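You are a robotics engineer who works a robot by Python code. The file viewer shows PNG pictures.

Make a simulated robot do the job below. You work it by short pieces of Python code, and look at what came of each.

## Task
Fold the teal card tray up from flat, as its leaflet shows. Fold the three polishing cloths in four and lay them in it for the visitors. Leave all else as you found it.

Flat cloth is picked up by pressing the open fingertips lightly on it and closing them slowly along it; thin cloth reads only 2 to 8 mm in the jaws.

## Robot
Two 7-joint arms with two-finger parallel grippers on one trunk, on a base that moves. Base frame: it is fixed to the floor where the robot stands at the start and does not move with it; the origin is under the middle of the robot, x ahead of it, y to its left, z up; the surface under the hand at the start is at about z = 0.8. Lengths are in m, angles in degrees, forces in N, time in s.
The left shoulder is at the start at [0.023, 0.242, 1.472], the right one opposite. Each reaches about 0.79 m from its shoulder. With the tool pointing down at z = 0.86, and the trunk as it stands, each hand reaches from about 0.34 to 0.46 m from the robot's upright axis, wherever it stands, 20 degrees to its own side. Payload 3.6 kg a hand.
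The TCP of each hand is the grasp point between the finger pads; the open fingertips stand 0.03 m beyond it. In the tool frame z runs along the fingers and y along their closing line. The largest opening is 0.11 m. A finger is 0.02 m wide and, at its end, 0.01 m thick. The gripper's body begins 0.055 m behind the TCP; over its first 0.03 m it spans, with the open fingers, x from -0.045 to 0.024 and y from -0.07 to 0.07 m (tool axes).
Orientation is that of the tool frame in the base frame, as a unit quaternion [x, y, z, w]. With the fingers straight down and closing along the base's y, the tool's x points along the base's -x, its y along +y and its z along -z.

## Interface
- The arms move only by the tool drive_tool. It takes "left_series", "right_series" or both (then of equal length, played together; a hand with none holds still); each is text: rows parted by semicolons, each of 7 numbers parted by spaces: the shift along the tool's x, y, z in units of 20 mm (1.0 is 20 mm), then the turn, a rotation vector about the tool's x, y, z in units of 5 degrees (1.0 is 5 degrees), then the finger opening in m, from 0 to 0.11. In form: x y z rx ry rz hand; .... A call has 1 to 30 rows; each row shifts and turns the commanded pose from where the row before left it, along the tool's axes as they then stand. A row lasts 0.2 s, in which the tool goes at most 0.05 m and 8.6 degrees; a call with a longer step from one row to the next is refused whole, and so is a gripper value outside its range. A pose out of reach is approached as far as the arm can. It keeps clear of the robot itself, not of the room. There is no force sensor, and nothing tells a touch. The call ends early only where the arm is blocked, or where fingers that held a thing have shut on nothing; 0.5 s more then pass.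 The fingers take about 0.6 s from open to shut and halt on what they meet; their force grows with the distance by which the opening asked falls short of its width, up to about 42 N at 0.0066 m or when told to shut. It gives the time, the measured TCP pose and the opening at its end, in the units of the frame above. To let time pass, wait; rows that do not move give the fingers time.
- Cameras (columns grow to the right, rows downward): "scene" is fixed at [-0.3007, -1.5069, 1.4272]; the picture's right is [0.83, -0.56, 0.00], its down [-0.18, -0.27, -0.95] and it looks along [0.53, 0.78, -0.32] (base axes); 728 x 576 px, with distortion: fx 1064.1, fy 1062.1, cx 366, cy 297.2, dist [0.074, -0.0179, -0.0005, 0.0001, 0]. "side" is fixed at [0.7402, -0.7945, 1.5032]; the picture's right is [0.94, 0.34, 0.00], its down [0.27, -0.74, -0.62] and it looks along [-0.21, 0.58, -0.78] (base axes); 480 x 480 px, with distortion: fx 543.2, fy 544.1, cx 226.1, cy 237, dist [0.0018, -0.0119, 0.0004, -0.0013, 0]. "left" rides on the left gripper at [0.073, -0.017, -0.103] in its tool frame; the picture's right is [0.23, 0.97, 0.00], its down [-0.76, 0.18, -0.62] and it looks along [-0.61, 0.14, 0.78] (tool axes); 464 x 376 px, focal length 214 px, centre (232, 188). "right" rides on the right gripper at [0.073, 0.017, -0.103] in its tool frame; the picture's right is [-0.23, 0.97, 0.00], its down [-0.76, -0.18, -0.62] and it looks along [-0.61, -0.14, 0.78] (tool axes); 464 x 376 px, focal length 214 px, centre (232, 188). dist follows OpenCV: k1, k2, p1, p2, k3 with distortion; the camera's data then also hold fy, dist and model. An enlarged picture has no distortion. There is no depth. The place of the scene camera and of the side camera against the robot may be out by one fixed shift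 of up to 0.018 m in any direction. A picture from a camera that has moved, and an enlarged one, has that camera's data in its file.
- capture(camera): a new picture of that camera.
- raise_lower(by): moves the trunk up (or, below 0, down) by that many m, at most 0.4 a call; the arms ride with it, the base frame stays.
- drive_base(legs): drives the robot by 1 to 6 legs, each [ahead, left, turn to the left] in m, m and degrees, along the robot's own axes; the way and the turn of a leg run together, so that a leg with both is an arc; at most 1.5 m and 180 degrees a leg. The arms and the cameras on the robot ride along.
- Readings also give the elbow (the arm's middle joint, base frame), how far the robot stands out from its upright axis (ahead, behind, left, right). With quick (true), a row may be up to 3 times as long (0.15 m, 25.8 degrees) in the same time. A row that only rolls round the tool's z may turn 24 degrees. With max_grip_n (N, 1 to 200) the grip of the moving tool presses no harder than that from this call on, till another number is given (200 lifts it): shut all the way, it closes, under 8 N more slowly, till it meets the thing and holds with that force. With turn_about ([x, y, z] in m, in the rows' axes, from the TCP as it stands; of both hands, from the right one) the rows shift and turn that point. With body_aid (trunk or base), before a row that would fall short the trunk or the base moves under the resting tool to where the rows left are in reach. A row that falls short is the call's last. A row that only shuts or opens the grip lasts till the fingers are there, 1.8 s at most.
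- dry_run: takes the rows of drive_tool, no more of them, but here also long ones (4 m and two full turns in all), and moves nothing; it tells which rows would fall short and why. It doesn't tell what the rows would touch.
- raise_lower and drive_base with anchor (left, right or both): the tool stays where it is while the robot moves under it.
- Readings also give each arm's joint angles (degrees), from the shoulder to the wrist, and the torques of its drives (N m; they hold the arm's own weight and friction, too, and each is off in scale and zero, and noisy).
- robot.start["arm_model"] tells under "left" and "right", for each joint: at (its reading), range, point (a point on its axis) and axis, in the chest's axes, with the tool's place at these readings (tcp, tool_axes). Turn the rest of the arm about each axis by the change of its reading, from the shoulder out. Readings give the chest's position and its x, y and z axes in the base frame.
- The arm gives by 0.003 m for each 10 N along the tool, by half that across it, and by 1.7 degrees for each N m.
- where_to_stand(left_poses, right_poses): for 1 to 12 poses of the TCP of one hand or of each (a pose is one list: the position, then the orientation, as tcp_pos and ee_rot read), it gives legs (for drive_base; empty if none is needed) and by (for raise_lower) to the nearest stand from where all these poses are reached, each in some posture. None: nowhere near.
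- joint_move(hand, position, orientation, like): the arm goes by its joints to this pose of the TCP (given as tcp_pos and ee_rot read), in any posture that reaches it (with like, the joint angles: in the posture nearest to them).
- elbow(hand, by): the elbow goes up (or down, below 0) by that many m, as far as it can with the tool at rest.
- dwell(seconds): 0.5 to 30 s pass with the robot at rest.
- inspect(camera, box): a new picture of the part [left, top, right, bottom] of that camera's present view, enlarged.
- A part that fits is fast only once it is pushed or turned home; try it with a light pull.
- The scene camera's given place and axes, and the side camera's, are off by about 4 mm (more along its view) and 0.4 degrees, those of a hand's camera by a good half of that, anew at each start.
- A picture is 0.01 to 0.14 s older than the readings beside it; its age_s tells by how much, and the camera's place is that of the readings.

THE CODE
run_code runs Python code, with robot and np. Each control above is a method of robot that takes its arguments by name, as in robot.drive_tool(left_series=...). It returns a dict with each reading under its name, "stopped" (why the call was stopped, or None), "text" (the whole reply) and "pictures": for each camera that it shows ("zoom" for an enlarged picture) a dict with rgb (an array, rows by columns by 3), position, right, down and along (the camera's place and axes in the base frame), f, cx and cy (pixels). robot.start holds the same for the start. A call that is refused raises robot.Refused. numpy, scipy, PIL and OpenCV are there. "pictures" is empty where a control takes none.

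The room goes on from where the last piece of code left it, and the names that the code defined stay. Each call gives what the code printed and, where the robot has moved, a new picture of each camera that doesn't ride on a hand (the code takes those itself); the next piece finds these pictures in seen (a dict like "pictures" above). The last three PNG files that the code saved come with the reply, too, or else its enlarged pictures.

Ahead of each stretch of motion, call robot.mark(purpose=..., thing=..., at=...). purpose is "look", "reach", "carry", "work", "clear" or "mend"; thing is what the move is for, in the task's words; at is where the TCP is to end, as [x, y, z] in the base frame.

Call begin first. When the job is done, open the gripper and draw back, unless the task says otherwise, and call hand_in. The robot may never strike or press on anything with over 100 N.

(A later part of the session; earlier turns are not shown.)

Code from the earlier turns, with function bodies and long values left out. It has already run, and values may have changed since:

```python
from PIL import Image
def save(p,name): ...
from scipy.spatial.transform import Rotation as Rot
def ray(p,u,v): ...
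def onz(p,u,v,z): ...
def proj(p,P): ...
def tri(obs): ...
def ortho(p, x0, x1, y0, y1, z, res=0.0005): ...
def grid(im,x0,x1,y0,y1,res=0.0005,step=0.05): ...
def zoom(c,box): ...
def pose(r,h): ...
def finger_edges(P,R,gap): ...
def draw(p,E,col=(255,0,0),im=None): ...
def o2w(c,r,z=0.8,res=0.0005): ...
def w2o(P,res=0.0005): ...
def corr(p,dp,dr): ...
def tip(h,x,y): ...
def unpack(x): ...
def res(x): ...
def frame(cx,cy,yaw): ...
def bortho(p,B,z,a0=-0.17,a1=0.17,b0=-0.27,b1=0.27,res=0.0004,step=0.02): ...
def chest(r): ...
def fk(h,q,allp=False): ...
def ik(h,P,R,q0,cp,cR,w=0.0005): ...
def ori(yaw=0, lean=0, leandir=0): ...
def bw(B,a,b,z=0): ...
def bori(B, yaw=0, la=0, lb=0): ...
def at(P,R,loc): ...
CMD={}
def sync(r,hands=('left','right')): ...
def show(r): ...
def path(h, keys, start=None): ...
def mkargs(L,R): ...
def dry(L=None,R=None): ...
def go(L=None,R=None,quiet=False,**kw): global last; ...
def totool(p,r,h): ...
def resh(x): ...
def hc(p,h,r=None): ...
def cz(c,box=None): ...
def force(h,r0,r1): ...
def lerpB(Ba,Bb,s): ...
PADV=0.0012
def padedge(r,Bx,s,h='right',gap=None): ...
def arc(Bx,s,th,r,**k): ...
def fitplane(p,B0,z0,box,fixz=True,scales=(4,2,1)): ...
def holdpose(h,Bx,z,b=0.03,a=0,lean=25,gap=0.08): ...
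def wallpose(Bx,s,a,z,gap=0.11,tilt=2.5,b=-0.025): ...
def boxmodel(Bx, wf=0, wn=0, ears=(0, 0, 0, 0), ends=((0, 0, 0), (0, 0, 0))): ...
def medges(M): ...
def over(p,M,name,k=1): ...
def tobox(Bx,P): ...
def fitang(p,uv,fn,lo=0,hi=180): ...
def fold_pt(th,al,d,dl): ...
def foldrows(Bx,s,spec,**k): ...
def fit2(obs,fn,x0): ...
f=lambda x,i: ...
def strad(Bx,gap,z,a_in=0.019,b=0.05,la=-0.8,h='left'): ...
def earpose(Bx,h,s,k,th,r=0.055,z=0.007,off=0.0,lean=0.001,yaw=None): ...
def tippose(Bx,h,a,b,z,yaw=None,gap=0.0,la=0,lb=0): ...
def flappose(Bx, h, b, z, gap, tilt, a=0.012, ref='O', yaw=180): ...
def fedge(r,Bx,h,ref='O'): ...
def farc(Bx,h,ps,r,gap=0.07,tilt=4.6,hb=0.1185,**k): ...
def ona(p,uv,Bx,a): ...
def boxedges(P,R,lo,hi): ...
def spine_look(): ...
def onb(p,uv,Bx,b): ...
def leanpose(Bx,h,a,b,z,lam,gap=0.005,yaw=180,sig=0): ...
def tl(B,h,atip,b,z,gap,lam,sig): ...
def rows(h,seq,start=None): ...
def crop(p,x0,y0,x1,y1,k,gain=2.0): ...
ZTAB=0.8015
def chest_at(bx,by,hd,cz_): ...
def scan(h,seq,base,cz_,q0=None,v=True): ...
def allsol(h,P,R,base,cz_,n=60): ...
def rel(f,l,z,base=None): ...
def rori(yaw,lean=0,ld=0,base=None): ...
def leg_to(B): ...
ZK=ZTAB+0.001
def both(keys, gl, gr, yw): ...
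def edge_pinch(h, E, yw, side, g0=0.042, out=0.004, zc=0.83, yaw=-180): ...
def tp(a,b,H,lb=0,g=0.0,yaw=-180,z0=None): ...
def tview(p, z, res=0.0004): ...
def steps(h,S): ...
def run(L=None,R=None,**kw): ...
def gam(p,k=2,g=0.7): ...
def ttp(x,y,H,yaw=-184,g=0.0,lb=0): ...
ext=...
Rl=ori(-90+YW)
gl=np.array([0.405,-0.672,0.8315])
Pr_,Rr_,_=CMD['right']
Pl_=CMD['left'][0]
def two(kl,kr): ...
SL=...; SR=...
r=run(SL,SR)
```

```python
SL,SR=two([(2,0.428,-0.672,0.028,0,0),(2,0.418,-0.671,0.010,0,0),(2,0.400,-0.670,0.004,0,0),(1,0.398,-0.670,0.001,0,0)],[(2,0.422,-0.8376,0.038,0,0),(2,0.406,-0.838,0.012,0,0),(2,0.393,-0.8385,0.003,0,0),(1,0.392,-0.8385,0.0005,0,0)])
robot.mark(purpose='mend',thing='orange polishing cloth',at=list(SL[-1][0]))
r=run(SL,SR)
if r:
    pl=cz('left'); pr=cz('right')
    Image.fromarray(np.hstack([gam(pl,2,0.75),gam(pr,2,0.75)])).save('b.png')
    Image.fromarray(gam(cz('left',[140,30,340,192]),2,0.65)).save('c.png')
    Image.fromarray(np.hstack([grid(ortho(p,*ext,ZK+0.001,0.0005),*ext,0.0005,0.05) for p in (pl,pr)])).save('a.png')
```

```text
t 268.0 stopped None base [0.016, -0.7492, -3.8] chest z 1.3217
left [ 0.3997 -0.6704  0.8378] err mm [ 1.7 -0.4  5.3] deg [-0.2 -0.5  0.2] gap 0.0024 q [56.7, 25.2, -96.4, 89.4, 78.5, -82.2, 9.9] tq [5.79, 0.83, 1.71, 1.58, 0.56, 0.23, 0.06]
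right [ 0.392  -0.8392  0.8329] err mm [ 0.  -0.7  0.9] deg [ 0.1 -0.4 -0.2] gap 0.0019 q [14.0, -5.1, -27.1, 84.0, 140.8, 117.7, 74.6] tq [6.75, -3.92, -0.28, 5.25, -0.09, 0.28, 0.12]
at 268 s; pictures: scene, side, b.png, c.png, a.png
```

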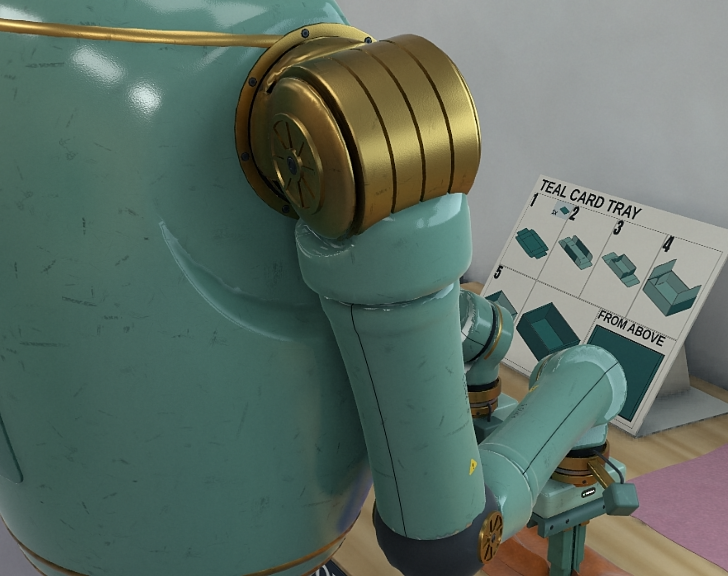

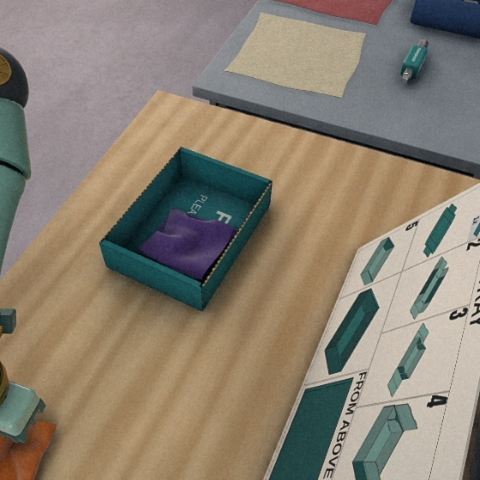

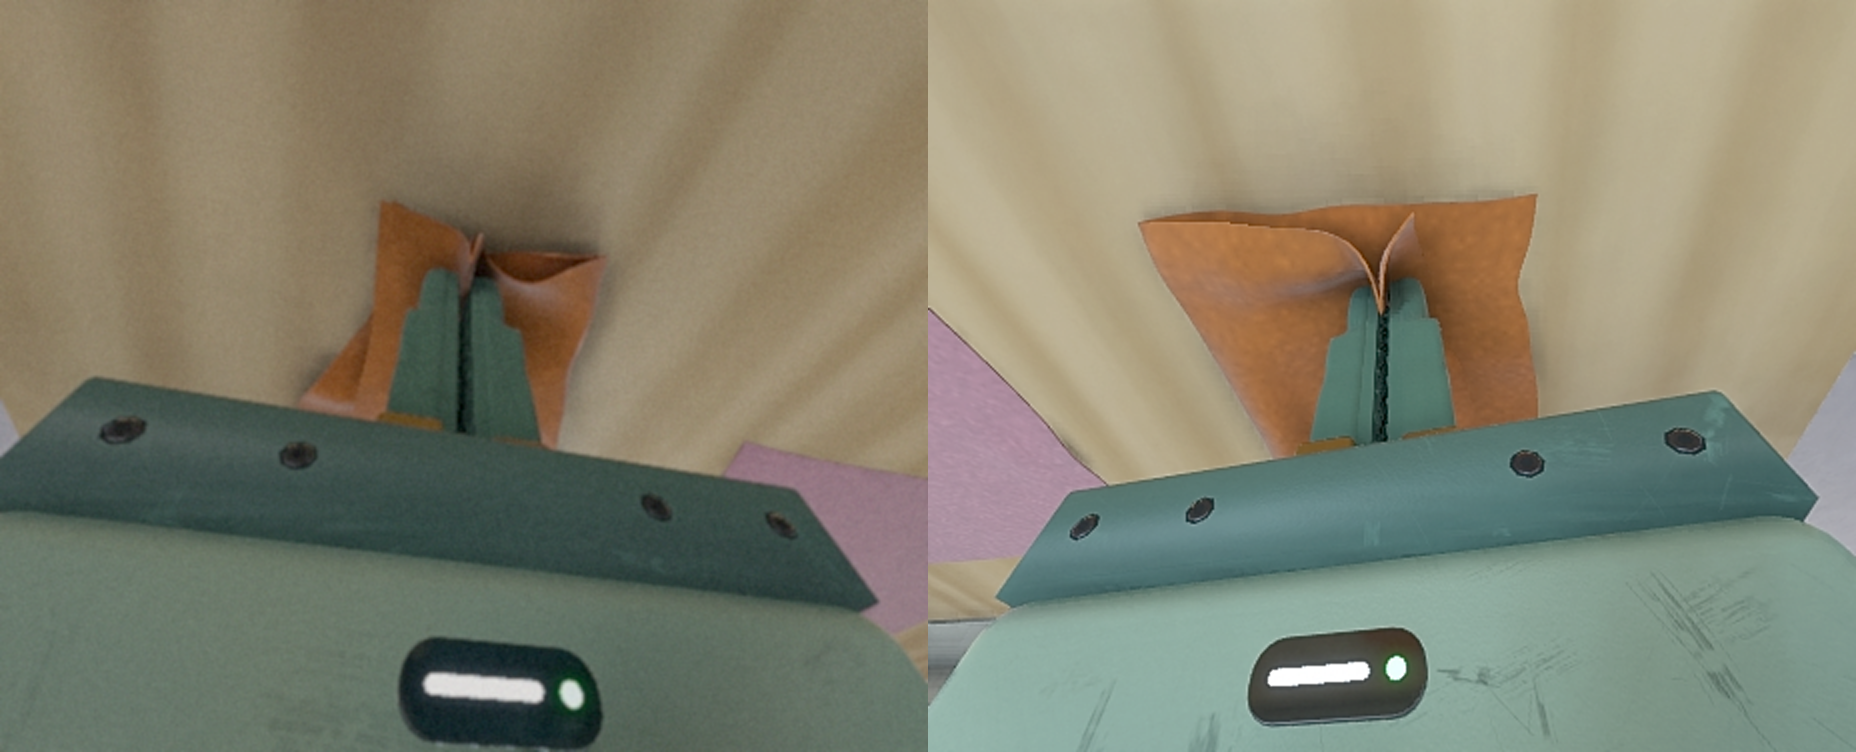

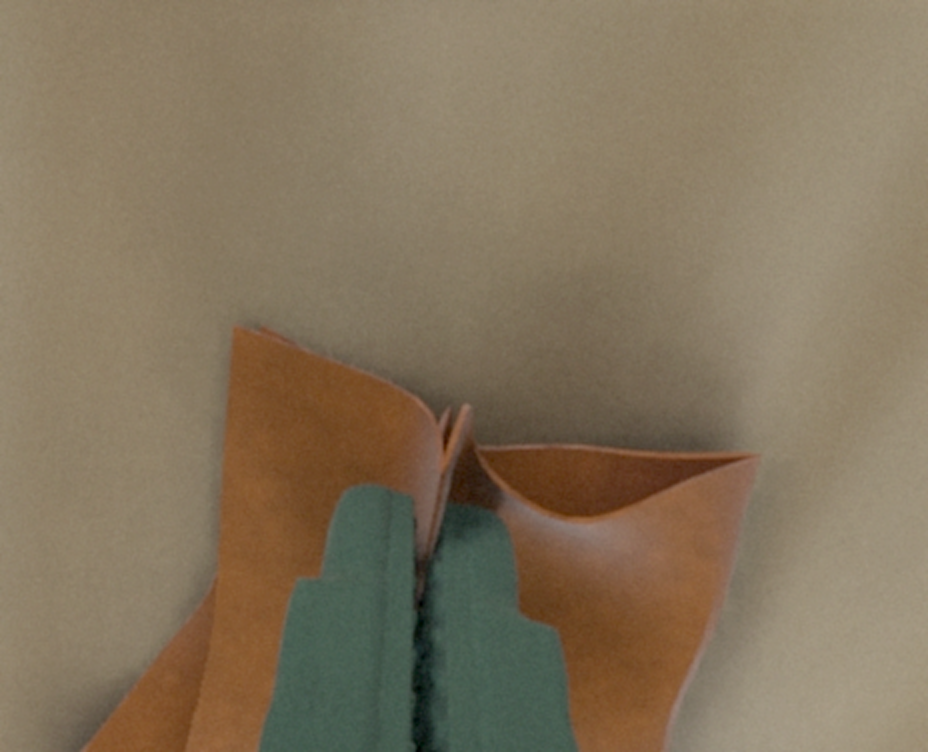

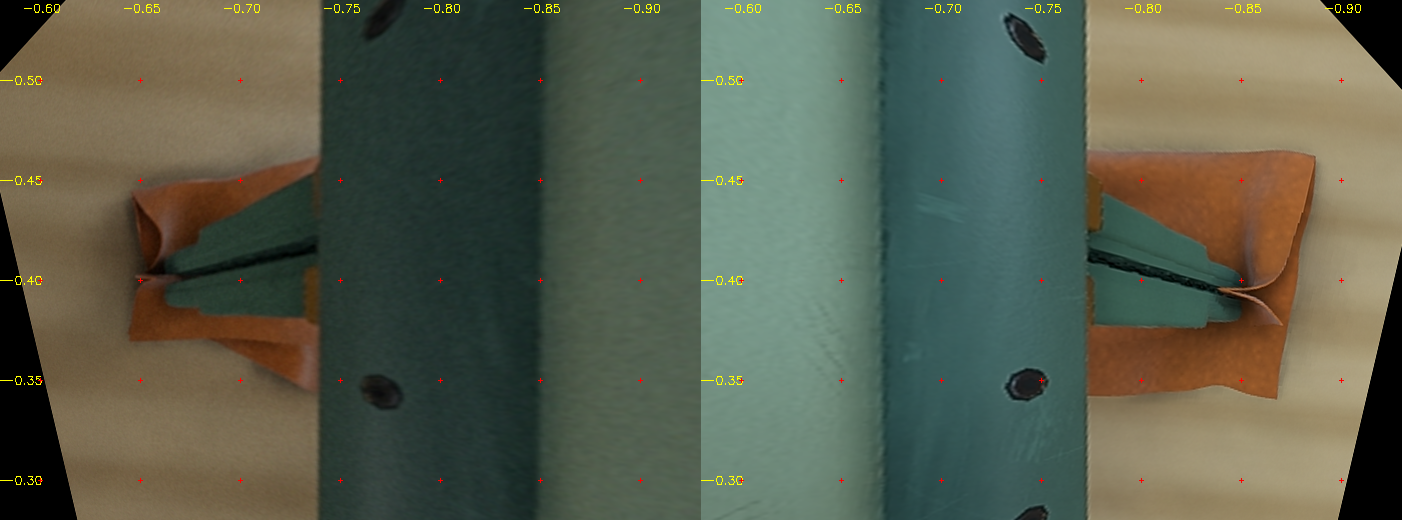

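```python
kl=[(1,0.398,-0.670,0.0003,0,g) for g in (0.008,0.016,0.024,0.032,0.040,0.047,0.047)]+[(1,0.398,-0.670,0.014,0,0.047),(2,0.40,-0.67,0.07,0,0.044)]
kr=[(1,0.392-0.017*min(1,(i+1)/5),-0.8385,-0.0002,0,g) for i,g in enumerate((0.006,0.012,0.018,0.024,0.030,0.030,0.030))]+[(1,0.375,-0.8385,0.014,0,0.03),(2,0.385,-0.85,0.07,0,0.036)]
SL,SR=two(kl,kr)
r=run(SL,SR)
if r:
    pl=cz('left'); pr=cz('right')
    Image.fromarray(np.hstack([gam(pl,2,0.75),gam(pr,2,0.75)])).save('b.png')
    Image.fromarray(gam(cz('left',[120,30,340,208]),2,0.65)).save('c.png')
    Image.fromarray(np.hstack([grid(ortho(p,*ext,ZK+0.001,0.0005),*ext,0.0005,0.05) for p in (pl,pr)])).save('a.png')
```

```text
t 270.4 stopped None base [0.0159, -0.7492, -3.8] chest z 1.3213
left [ 0.4003 -0.6704  0.9017] err mm [ 0.3 -0.4  0.2] deg [-0.1 -0.2  0.3] gap 0.0437 q [63.3, 28.6, -95.4, 99.8, 86.7, -90.7, 17.0] tq [13.19, -0.3, 6.71, 2.44, 0.08, -0.16, 0.03]
right [ 0.3848 -0.8506  0.9011] err mm [-0.2 -0.6 -0.4] deg [ 0.2 -0.3 -0.2] gap 0.0359 q [17.6, 2.2, -33.3, 98.4, 136.3, 139.8, 68.3] tq [9.58, -3.21, 1.12, 6.17, -0.05, 0.14, 0.06]
at 270 s; pictures: scene, side, b.png, c.png, a.png
```

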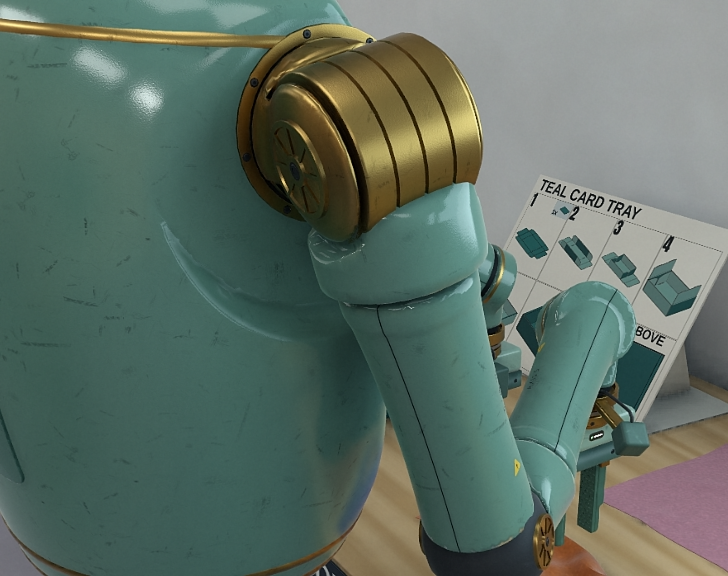

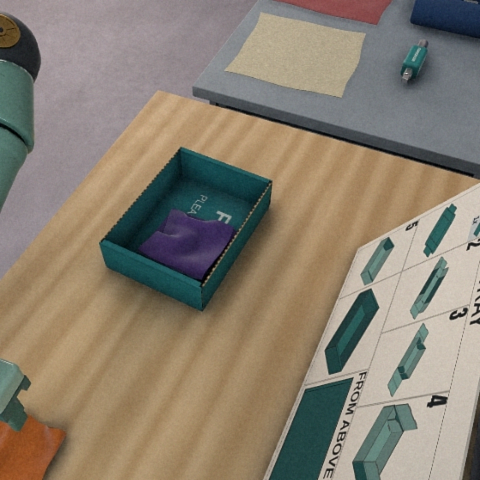

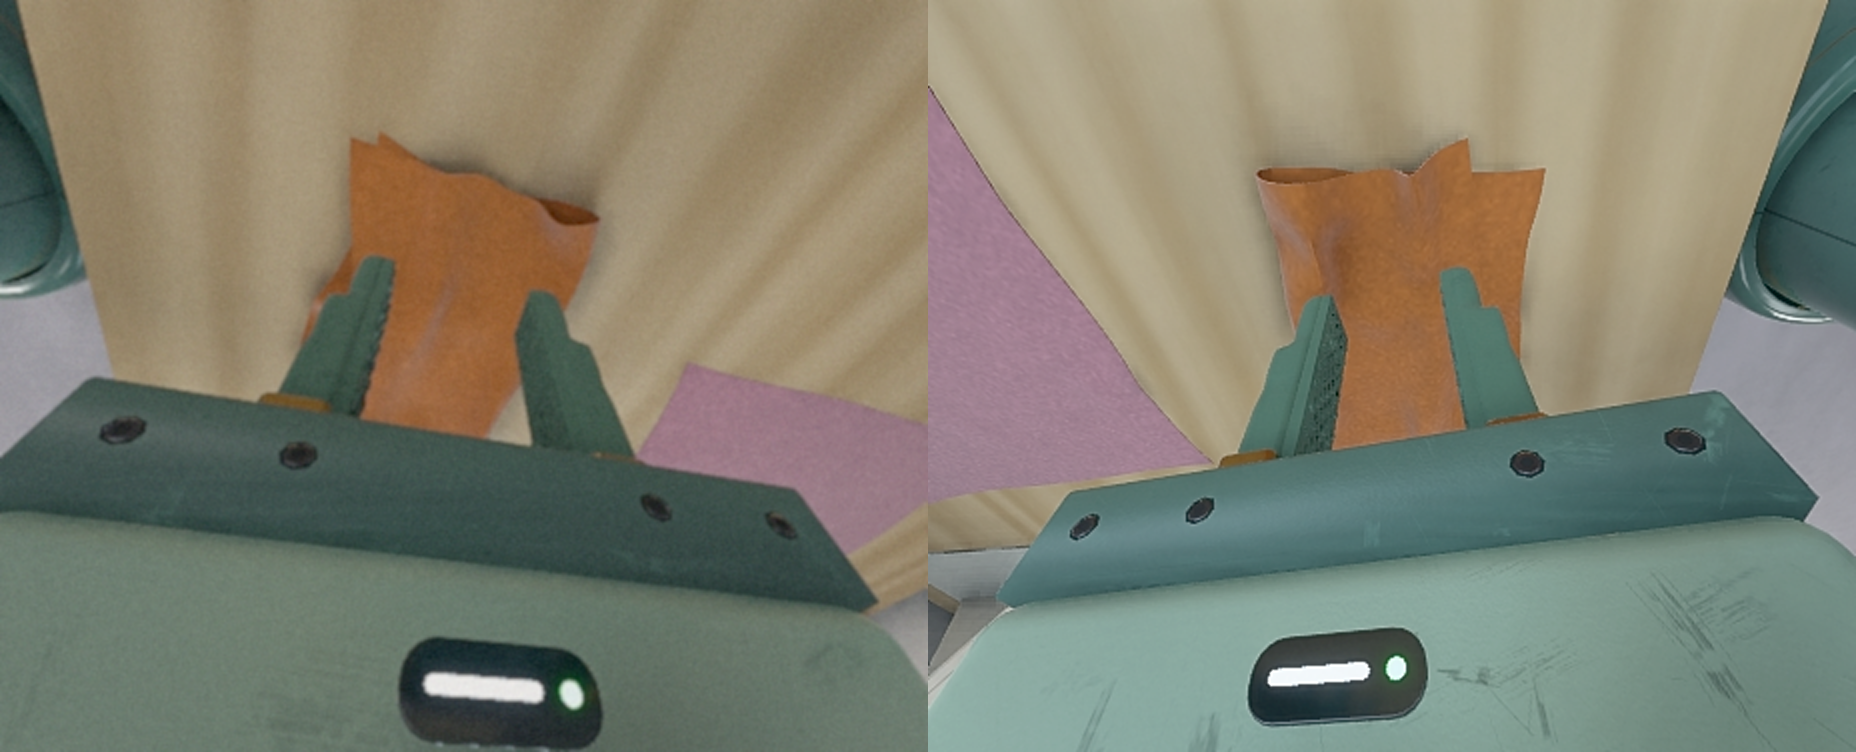

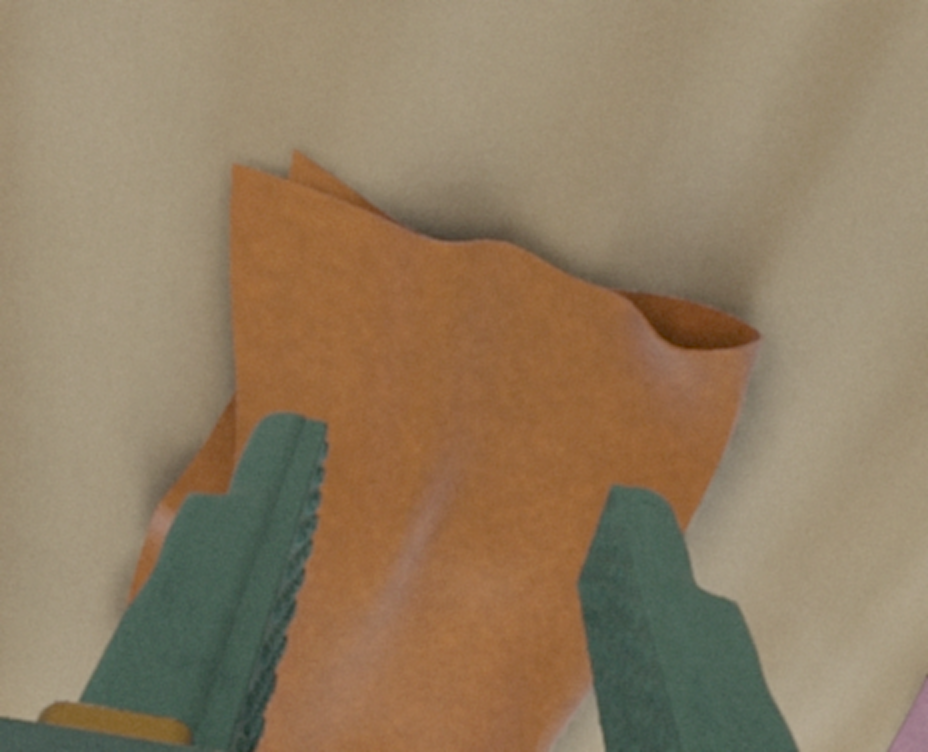

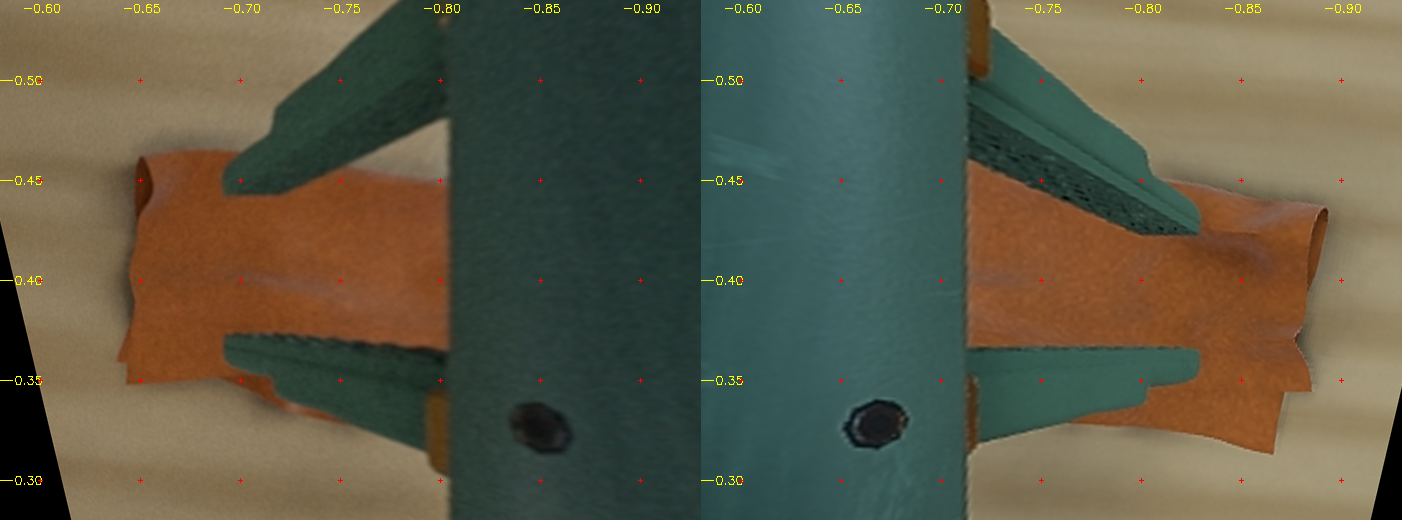

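```python
YS=-8.0
Rs=ori(90+YS,1.5,180+YS); exs=Rot.from_euler('z',YS,degrees=True).apply([1,0,0])
N=np.array([0.3255,-0.8495,0.8313])
Cs=lambda g:N+exs*(g/2+PADV)
SR=path('right',[(3,Cs(0.026)+[0,0,0.012],Rs,0.026),(2,Cs(0.026),Rs,0.026)])
SL=path('left',[(5,[0.404,-0.655,0.90],ori(-130),0.042)])
robot.mark(purpose='mend',thing='orange polishing cloth',at=list(SR[-1][0]))
r=run(SL,SR)
if r:
    pr=cz('right'); Image.fromarray(gam(cz('right',[110,40,330,218]),2,0.75)).save('a.png')
    Image.fromarray(grid(ortho(pr,*ext,ZK+0.001,0.0005),*ext,0.0005,0.05)).save('b.png')
```

```text
t 271.9 stopped None base [0.0159, -0.7492, -3.8] chest z 1.3209
left [ 0.4042 -0.6553  0.9   ] err mm [ 0.2 -0.3  0. ] deg [ 0.3 -0.   0.1] gap 0.0437 q [63.8, 30.6, -95.9, 100.0, 87.0, -89.6, -25.3] tq [12.71, 0.14, 6.6, 2.66, -0.04, -0.2, 0.11]
right [ 0.34   -0.8517  0.8328] err mm [ 0.4 -0.2  1.5] deg [ 0.1  0.  -0.3] gap 0.0262 q [3.6, -2.6, -27.4, 96.9, 136.3, 120.0, 80.9] tq [4.92, -3.65, -0.4, 5.02, -0.03, 0.16, 0.08]
at 272 s; pictures: scene, side, a.png, b.png
```

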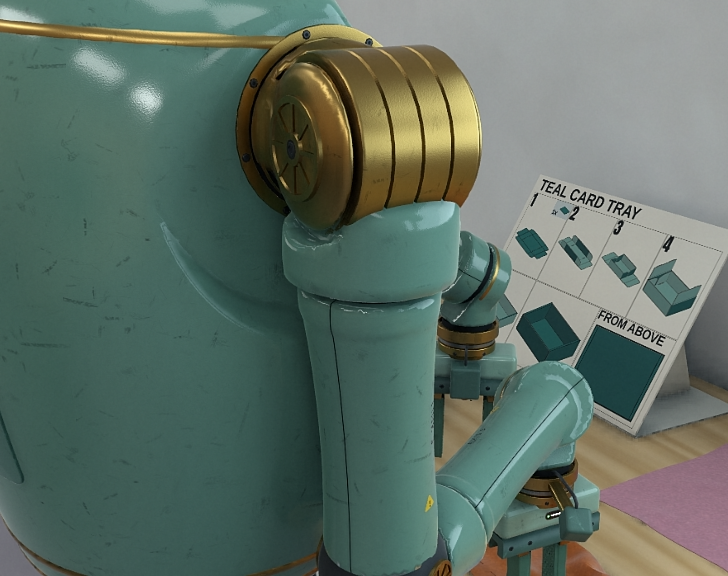

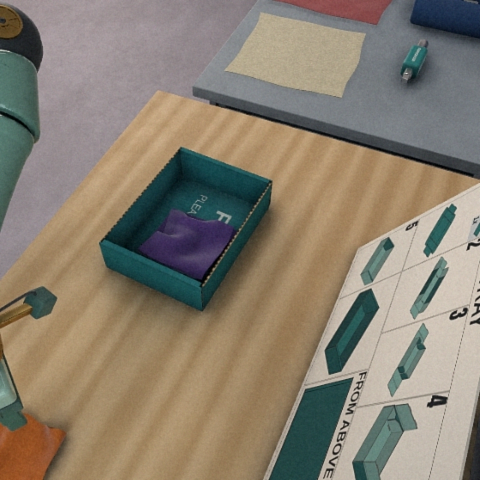

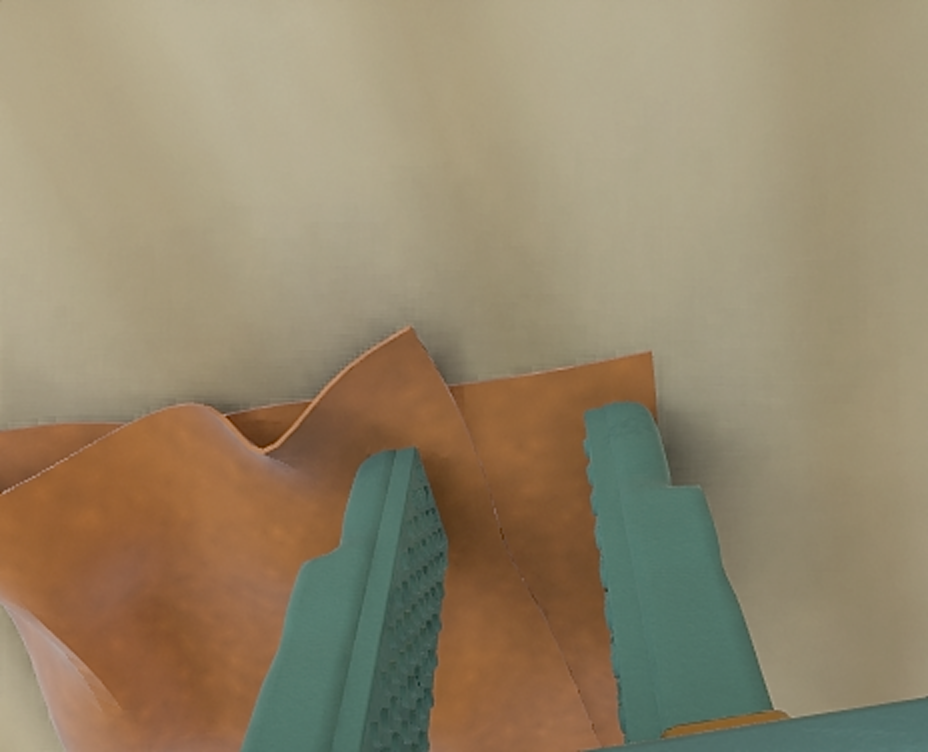

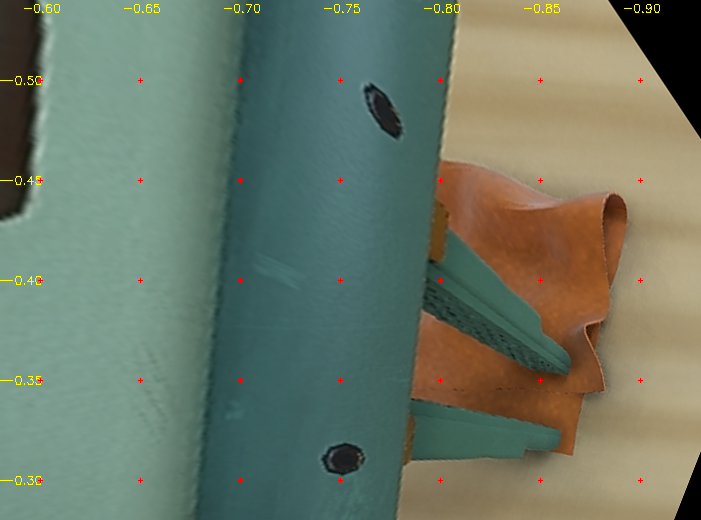

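```python
gs=[0.026,0.0215,0.017,0.0125,0.008,0.008]
SR=[(Cs(gs[i+1]),Rs,gs[i]) for i in range(5)]+[(Cs(0.008),Rs,0.008)]
r=go(None,SR)
pr=cz('right'); Image.fromarray(gam(cz('right',[110,40,330,218]),2,0.75)).save('a.png')
Image.fromarray(grid(ortho(pr,*ext,ZK+0.001,0.0005),*ext,0.0005,0.05)).save('b.png')
```

```text
t 273.5 stopped None base [0.0159, -0.7492, -3.8] chest z 1.3209
left [ 0.4039 -0.6554  0.9   ] err mm [-0.1 -0.4  0. ] deg [ 0.2 -0.1  0.2] gap 0.0437 q [63.8, 30.6, -95.9, 100.0, 86.9, -89.6, -25.1] tq [13.29, 0.47, 6.92, 2.52, 0.02, -0.09, 0.08]
right [ 0.3314 -0.8501  0.8325] err mm [0.8 0.1 1.2] deg [ 0.2 -0.4 -0.2] gap 0.0076 q [2.0, -2.4, -27.7, 98.5, 135.8, 119.8, 81.1] tq [5.12, -3.17, -0.18, 5.09, -0.18, 0.02, 0.05]
at 274 s; pictures: scene, side, a.png, b.png
```

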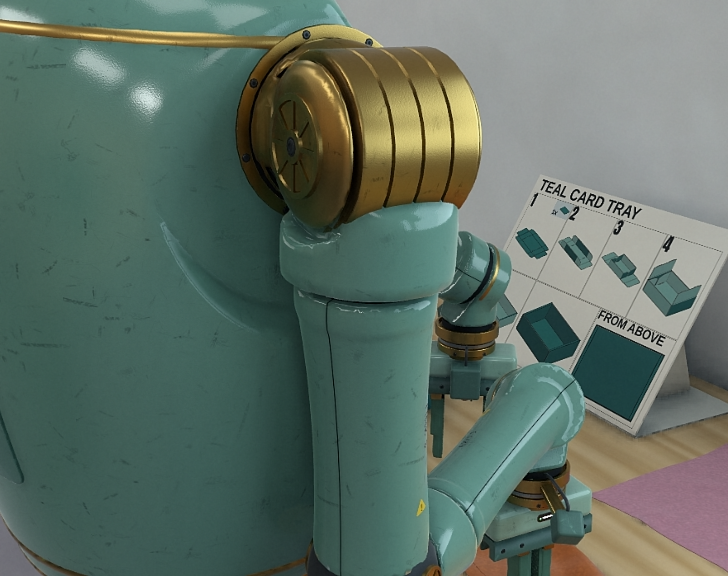

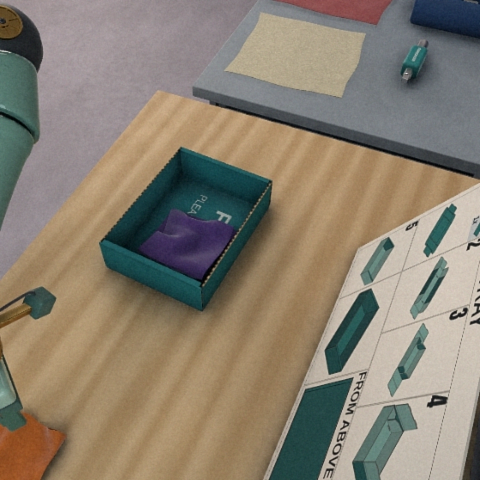

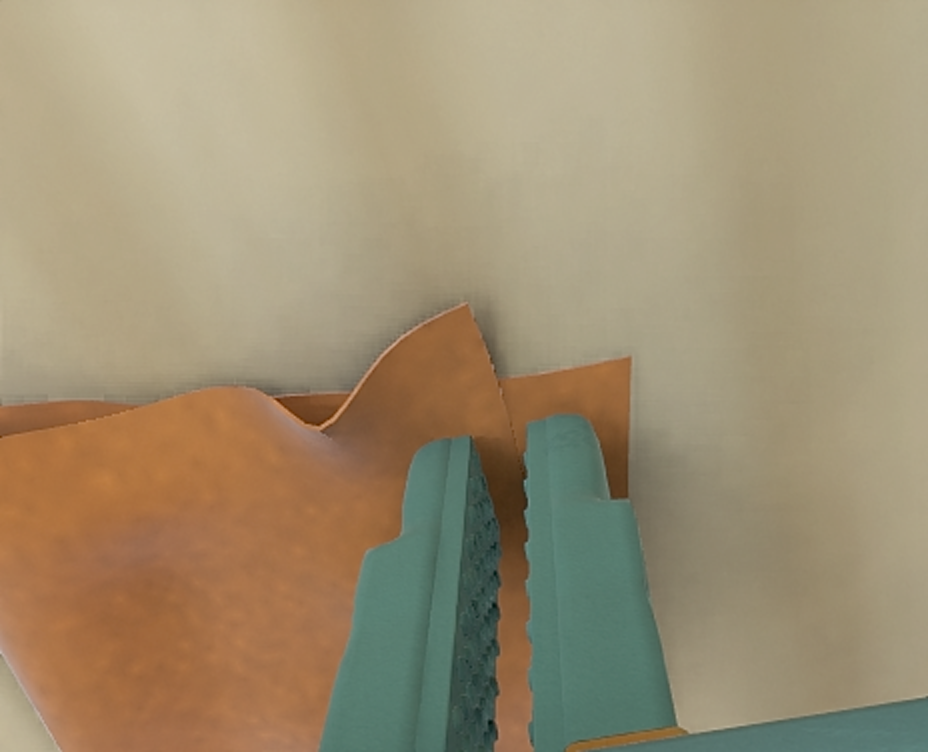

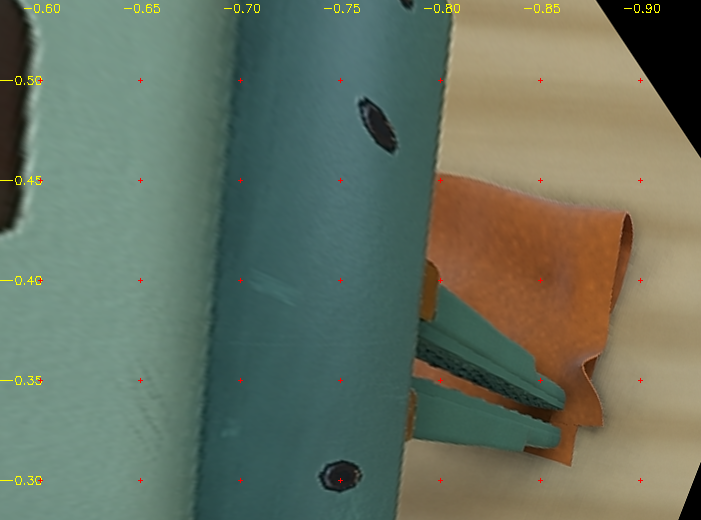

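```python
Pr_=CMD['right'][0]
SR=path('right',[(2,Pr_+[0,0,0.025],Rs,0.008),(6,[0.42,-0.965,0.925],ori(87),0.04)])
(P0,Rg,g0),seq=edge_pinch('left',(0.407,-0.646),-5.0,+1,g0=0.042,out=0.004,zc=0.8312)
SL=path('left',[(8,P0+[0,0,0.04],Rg,g0)])
robot.mark(purpose='reach',thing='orange polishing cloth, left end',at=list(P0))
r=run(SL,SR)
if r:
    pl=cz('left'); pr=cz('right')
    Image.fromarray(np.hstack([gam(pl,2,0.75),gam(pr,2,0.75)])).save('b.png')
    Image.fromarray(np.hstack([grid(ortho(p,*ext,ZK+0.001,0.0005),*ext,0.0005,0.05) for p in (pl,pr)])).save('a.png')
```

```text
t 275.6 stopped None base [0.0159, -0.7492, -3.8] chest z 1.3214
left [ 0.4054 -0.6641  0.8712] err mm [-0.  0. -0.] deg [0.3 0.1 0.1] gap 0.0437 q [61.6, 27.9, -97.4, 94.5, 83.8, -84.2, -83.7] tq [13.12, 0.61, 6.58, 2.61, -0.03, -0.09, 0.13]
right [ 0.4201 -0.9663  0.9252] err mm [ 0.1 -1.3  0.2] deg [0.2 0.1 0.1] gap 0.0396 q [21.7, 13.9, -23.0, 99.5, 144.6, 143.4, 59.1] tq [10.66, -0.15, 2.75, 5.8, -0.15, 0.01, 0.1]
at 276 s; pictures: scene, side, b.png, a.png
```

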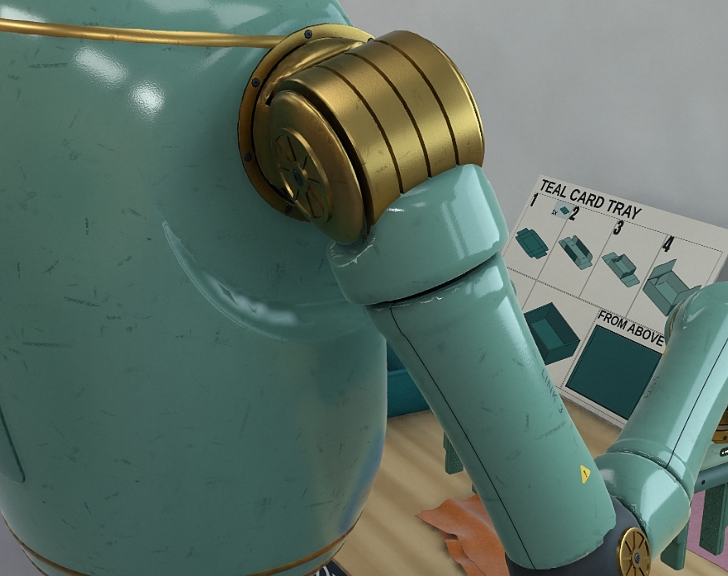

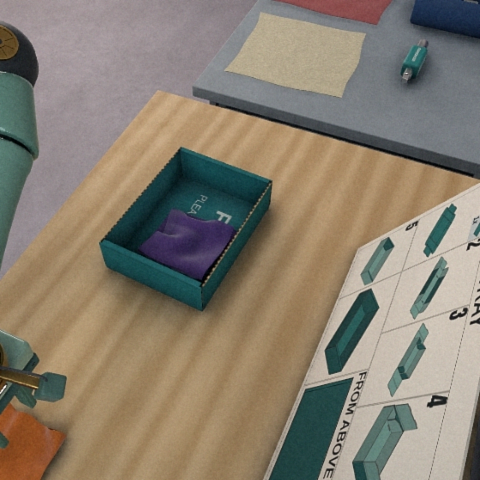

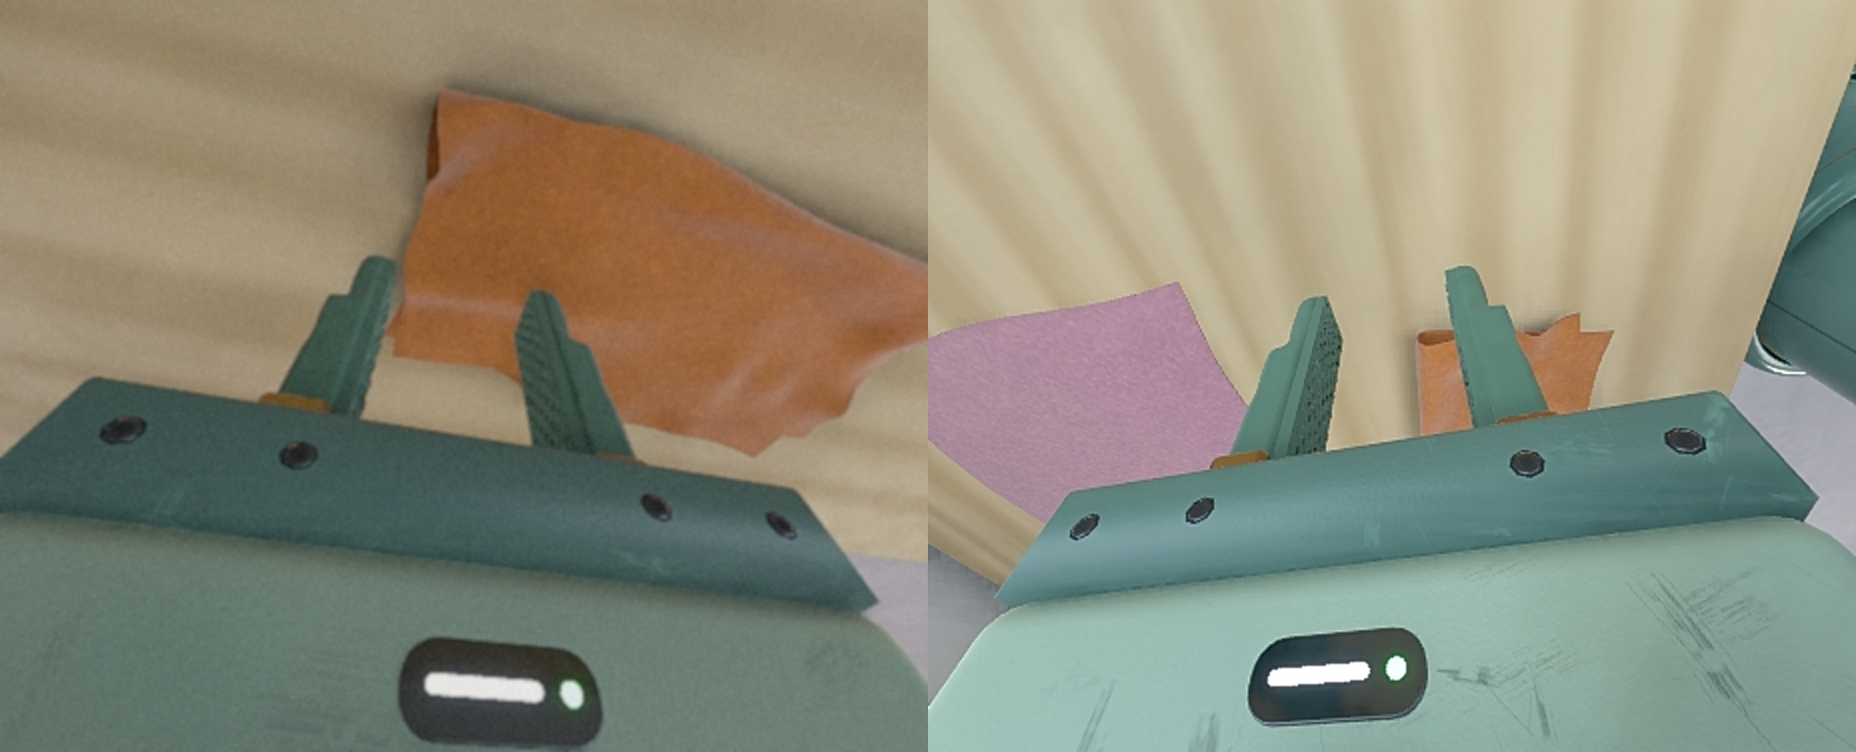

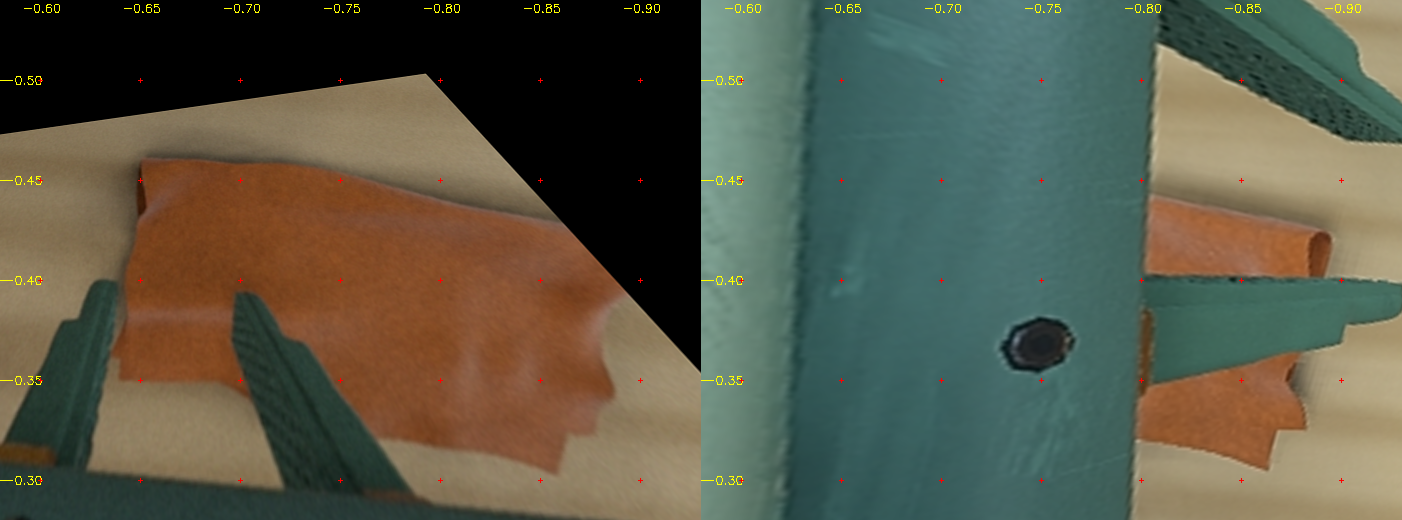

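```python
(P0,Rg,g0),seq=edge_pinch('left',(0.404,-0.6435),-8.0,+1,g0=0.044,out=0.004,zc=0.8313)
SL=path('left',[(1,P0+[0,0,0.015],Rg,g0),(2,P0,Rg,g0)])
r=run(SL)
Image.fromarray(gam(cz('left',[150,50,340,204]),2,0.7)).save('a.png')
r=go(seq,None)
pl=cz('left'); Image.fromarray(gam(pl)).save('b.png')
Image.fromarray(gam(cz('scene',[400,470,520,576]),1.3,0.8)).save('c.png')
```

```text
t 276.4 stopped None base [0.0159, -0.7492, -3.8] chest z 1.3215
left [ 0.4016 -0.6625  0.8326] err mm [0.3 0.  1.3] deg [ 0.1 -0.1 -0.1] gap 0.0436 q [57.4, 26.2, -97.9, 88.8, 78.9, -79.1, -90.6] tq [11.33, 0.43, 5.52, 2.52, -0.09, 0.09, 0.07]
right [ 0.4198 -0.9658  0.9253] err mm [-0.2 -0.8  0.3] deg [ 0.1 -0.1  0.1] gap 0.0396 q [21.5, 13.9, -23.0, 99.6, 144.4, 143.3, 59.2] tq [10.1, -0.14, 2.59, 5.42, -0.05, 0.0, 0.1]
t 278.6 stopped None base [0.0159, -0.7492, -3.8] chest z 1.3214
left [ 0.3992 -0.6823  0.8329] err mm [0.7 0.5 1.6] deg [-0.1  0.1 -0. ] gap 0.0023 q [57.4, 23.2, -97.9, 87.2, 79.3, -80.0, -88.9] tq [10.42, -0.43, 4.4, 2.28, 0.18, 0.1, 0.1]
right [ 0.4198 -0.9656  0.9251] err mm [-0.2 -0.6  0.1] deg [ 0.1 -0.1  0.1] gap 0.0396 q [21.5, 13.9, -23.0, 99.6, 144.5, 143.3, 59.2] tq [10.87, 0.53, 2.63, 5.7, -0.08, 0.05, 0.07]
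at 279 s; pictures: scene, side, a.png, b.png, c.png
```

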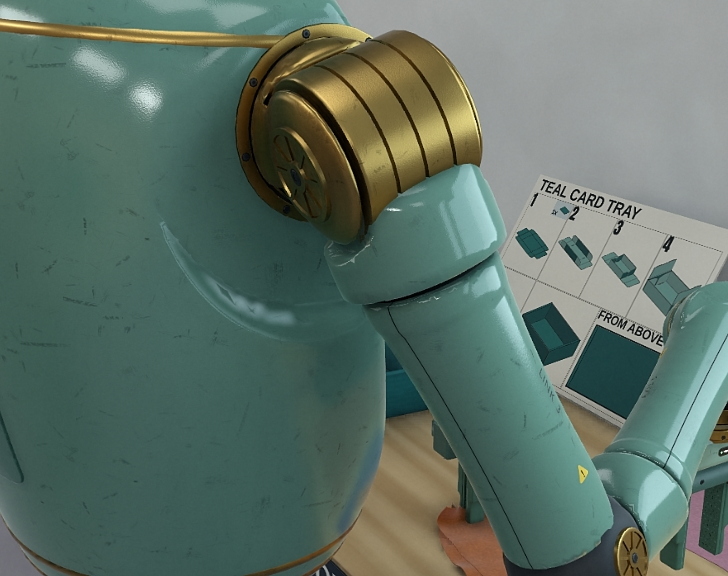

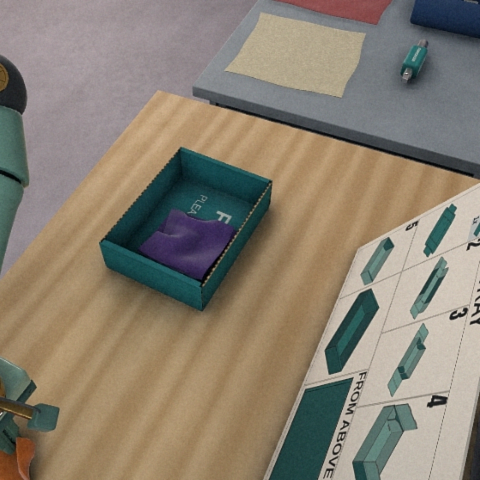

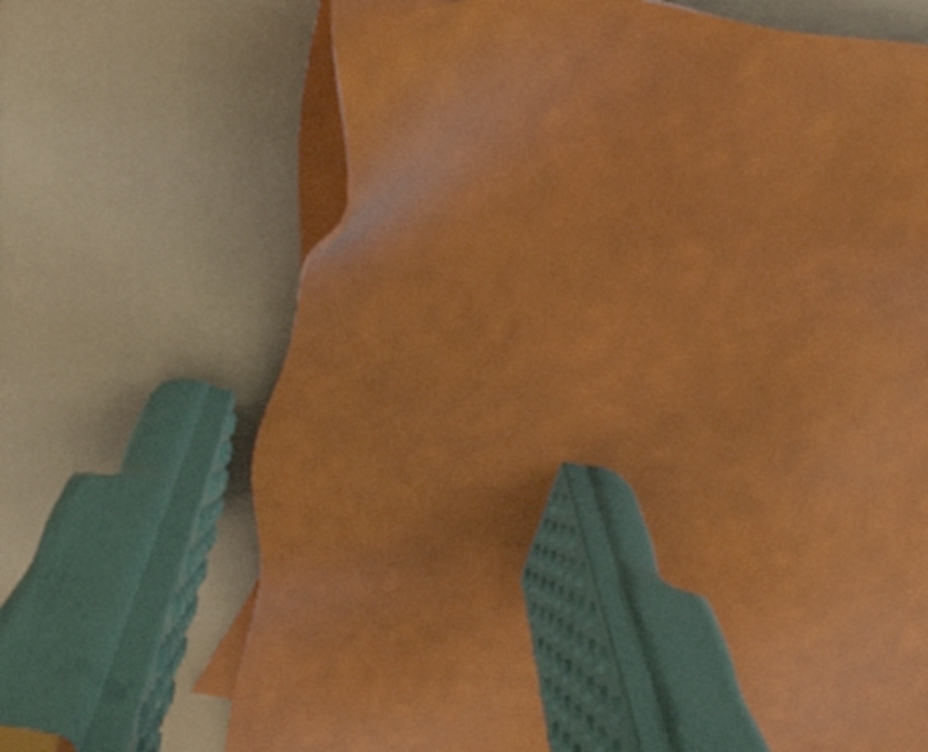

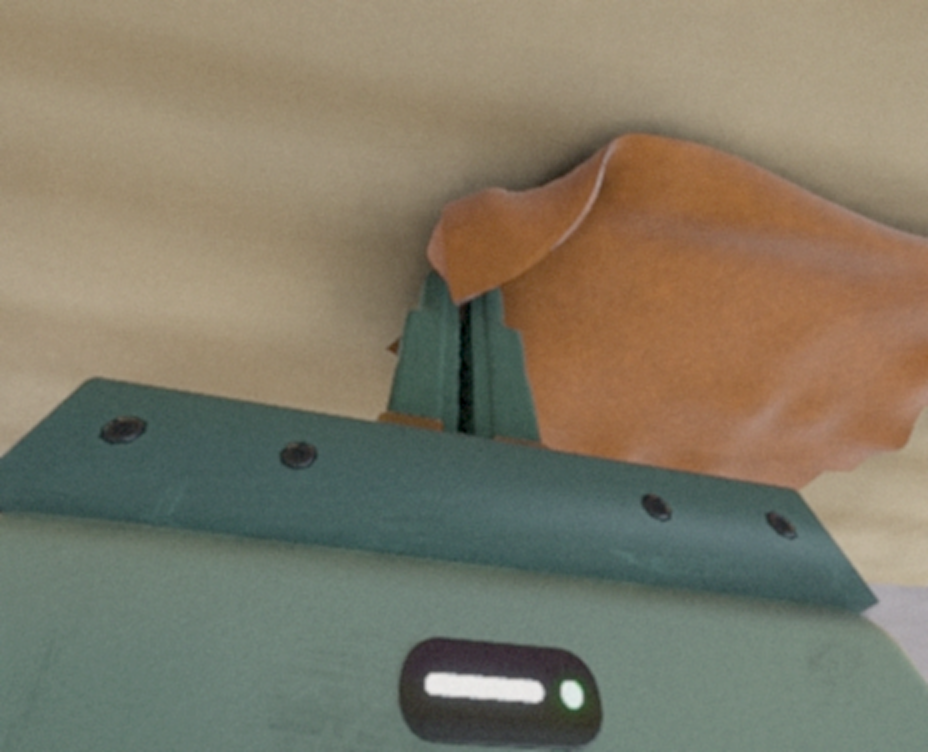

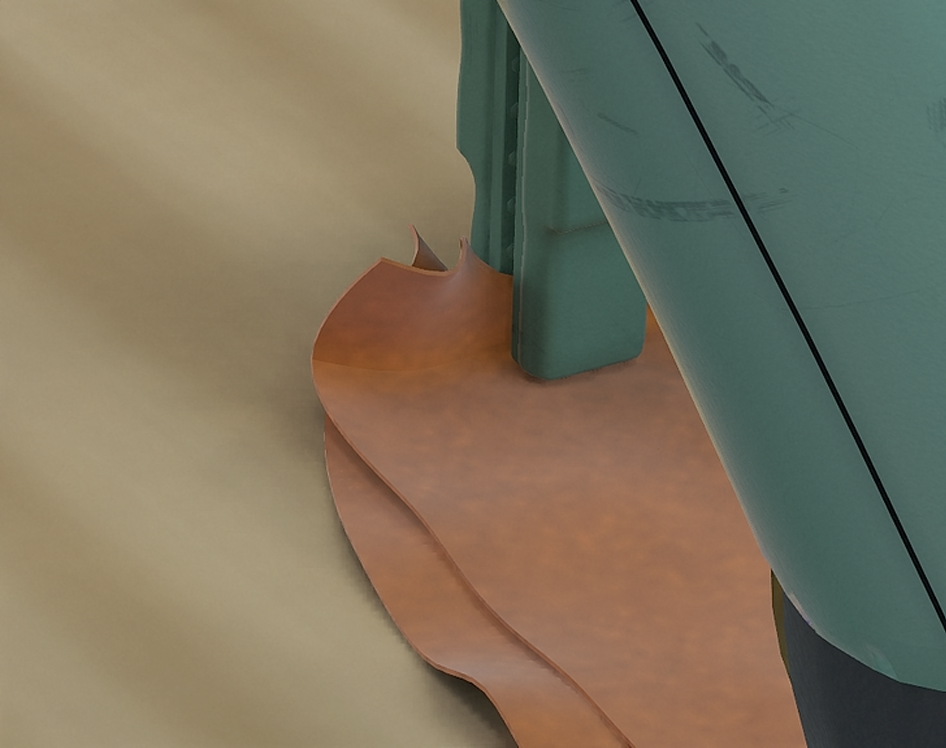

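```python
Pc=CMD['left'][0]
KL=[(2,Pc+[0.001,0.008,0.03],ori(-188),0.0),(4,Pc+[0.012,0.05,0.14],ori(-186),0.0),(3,[0.425,-0.60,1.075],ori(-175),0.0),(20,[0.462,-0.50,1.115],ori(-8),0.0)]
SL=path('left',KL)
sv=dict(CMD); 
t=robot.dry_run(**mkargs(SL[2::3]+[tp(0,-0.08,0.305,yaw=0),tp(0,-0.07,0.245,yaw=0),tp(0,0.08,0.12,yaw=0),tp(0,0.0,0.03,-8,yaw=0),tp(0,-0.04,0.03,0,yaw=0)],None))['text']; print(t)
robot.mark(purpose='carry',thing='orange polishing cloth',at=list(tp(0,-0.015,0.03)[0]))
r=run(SL) if 'every row' in t else None
if r:
    pz=cz('side',[0,150,260,410]); pl=cz('left'); psc=cz('scene',[360,180,728,500]); pz=cz('side',[0,150,260,410]); pl=cz('left')
    Image.fromarray(gam(pz,2,1)).save('a.png'); Image.fromarray(gam(pl,2,1)).save('b.png'); save(psc,'c.png')
```

```text
every row is in reach
t 284.8 stopped None base [0.0159, -0.7492, -3.8] chest z 1.3232
left [ 0.4622 -0.4991  1.1142] err mm [ 0.2  0.9 -0.8] deg [-0.2 -0.1  0.2] gap 0.0022 q [109.0, 55.2, -113.8, 109.9, 122.5, -91.8, 75.2] tq [13.4, -1.87, 7.53, -0.99, 0.14, 0.0, 0.13]
right [ 0.4202 -0.9656  0.9249] err mm [ 0.2 -0.6 -0.1] deg [ 0.1 -0.1  0.1] gap 0.0396 q [21.3, 13.6, -22.8, 99.3, 144.5, 142.8, 59.3] tq [10.69, 0.85, 2.38, 5.82, -0.07, 0.1, 0.07]
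at 285 s; pictures: scene, side, a.png, b.png, c.png
```

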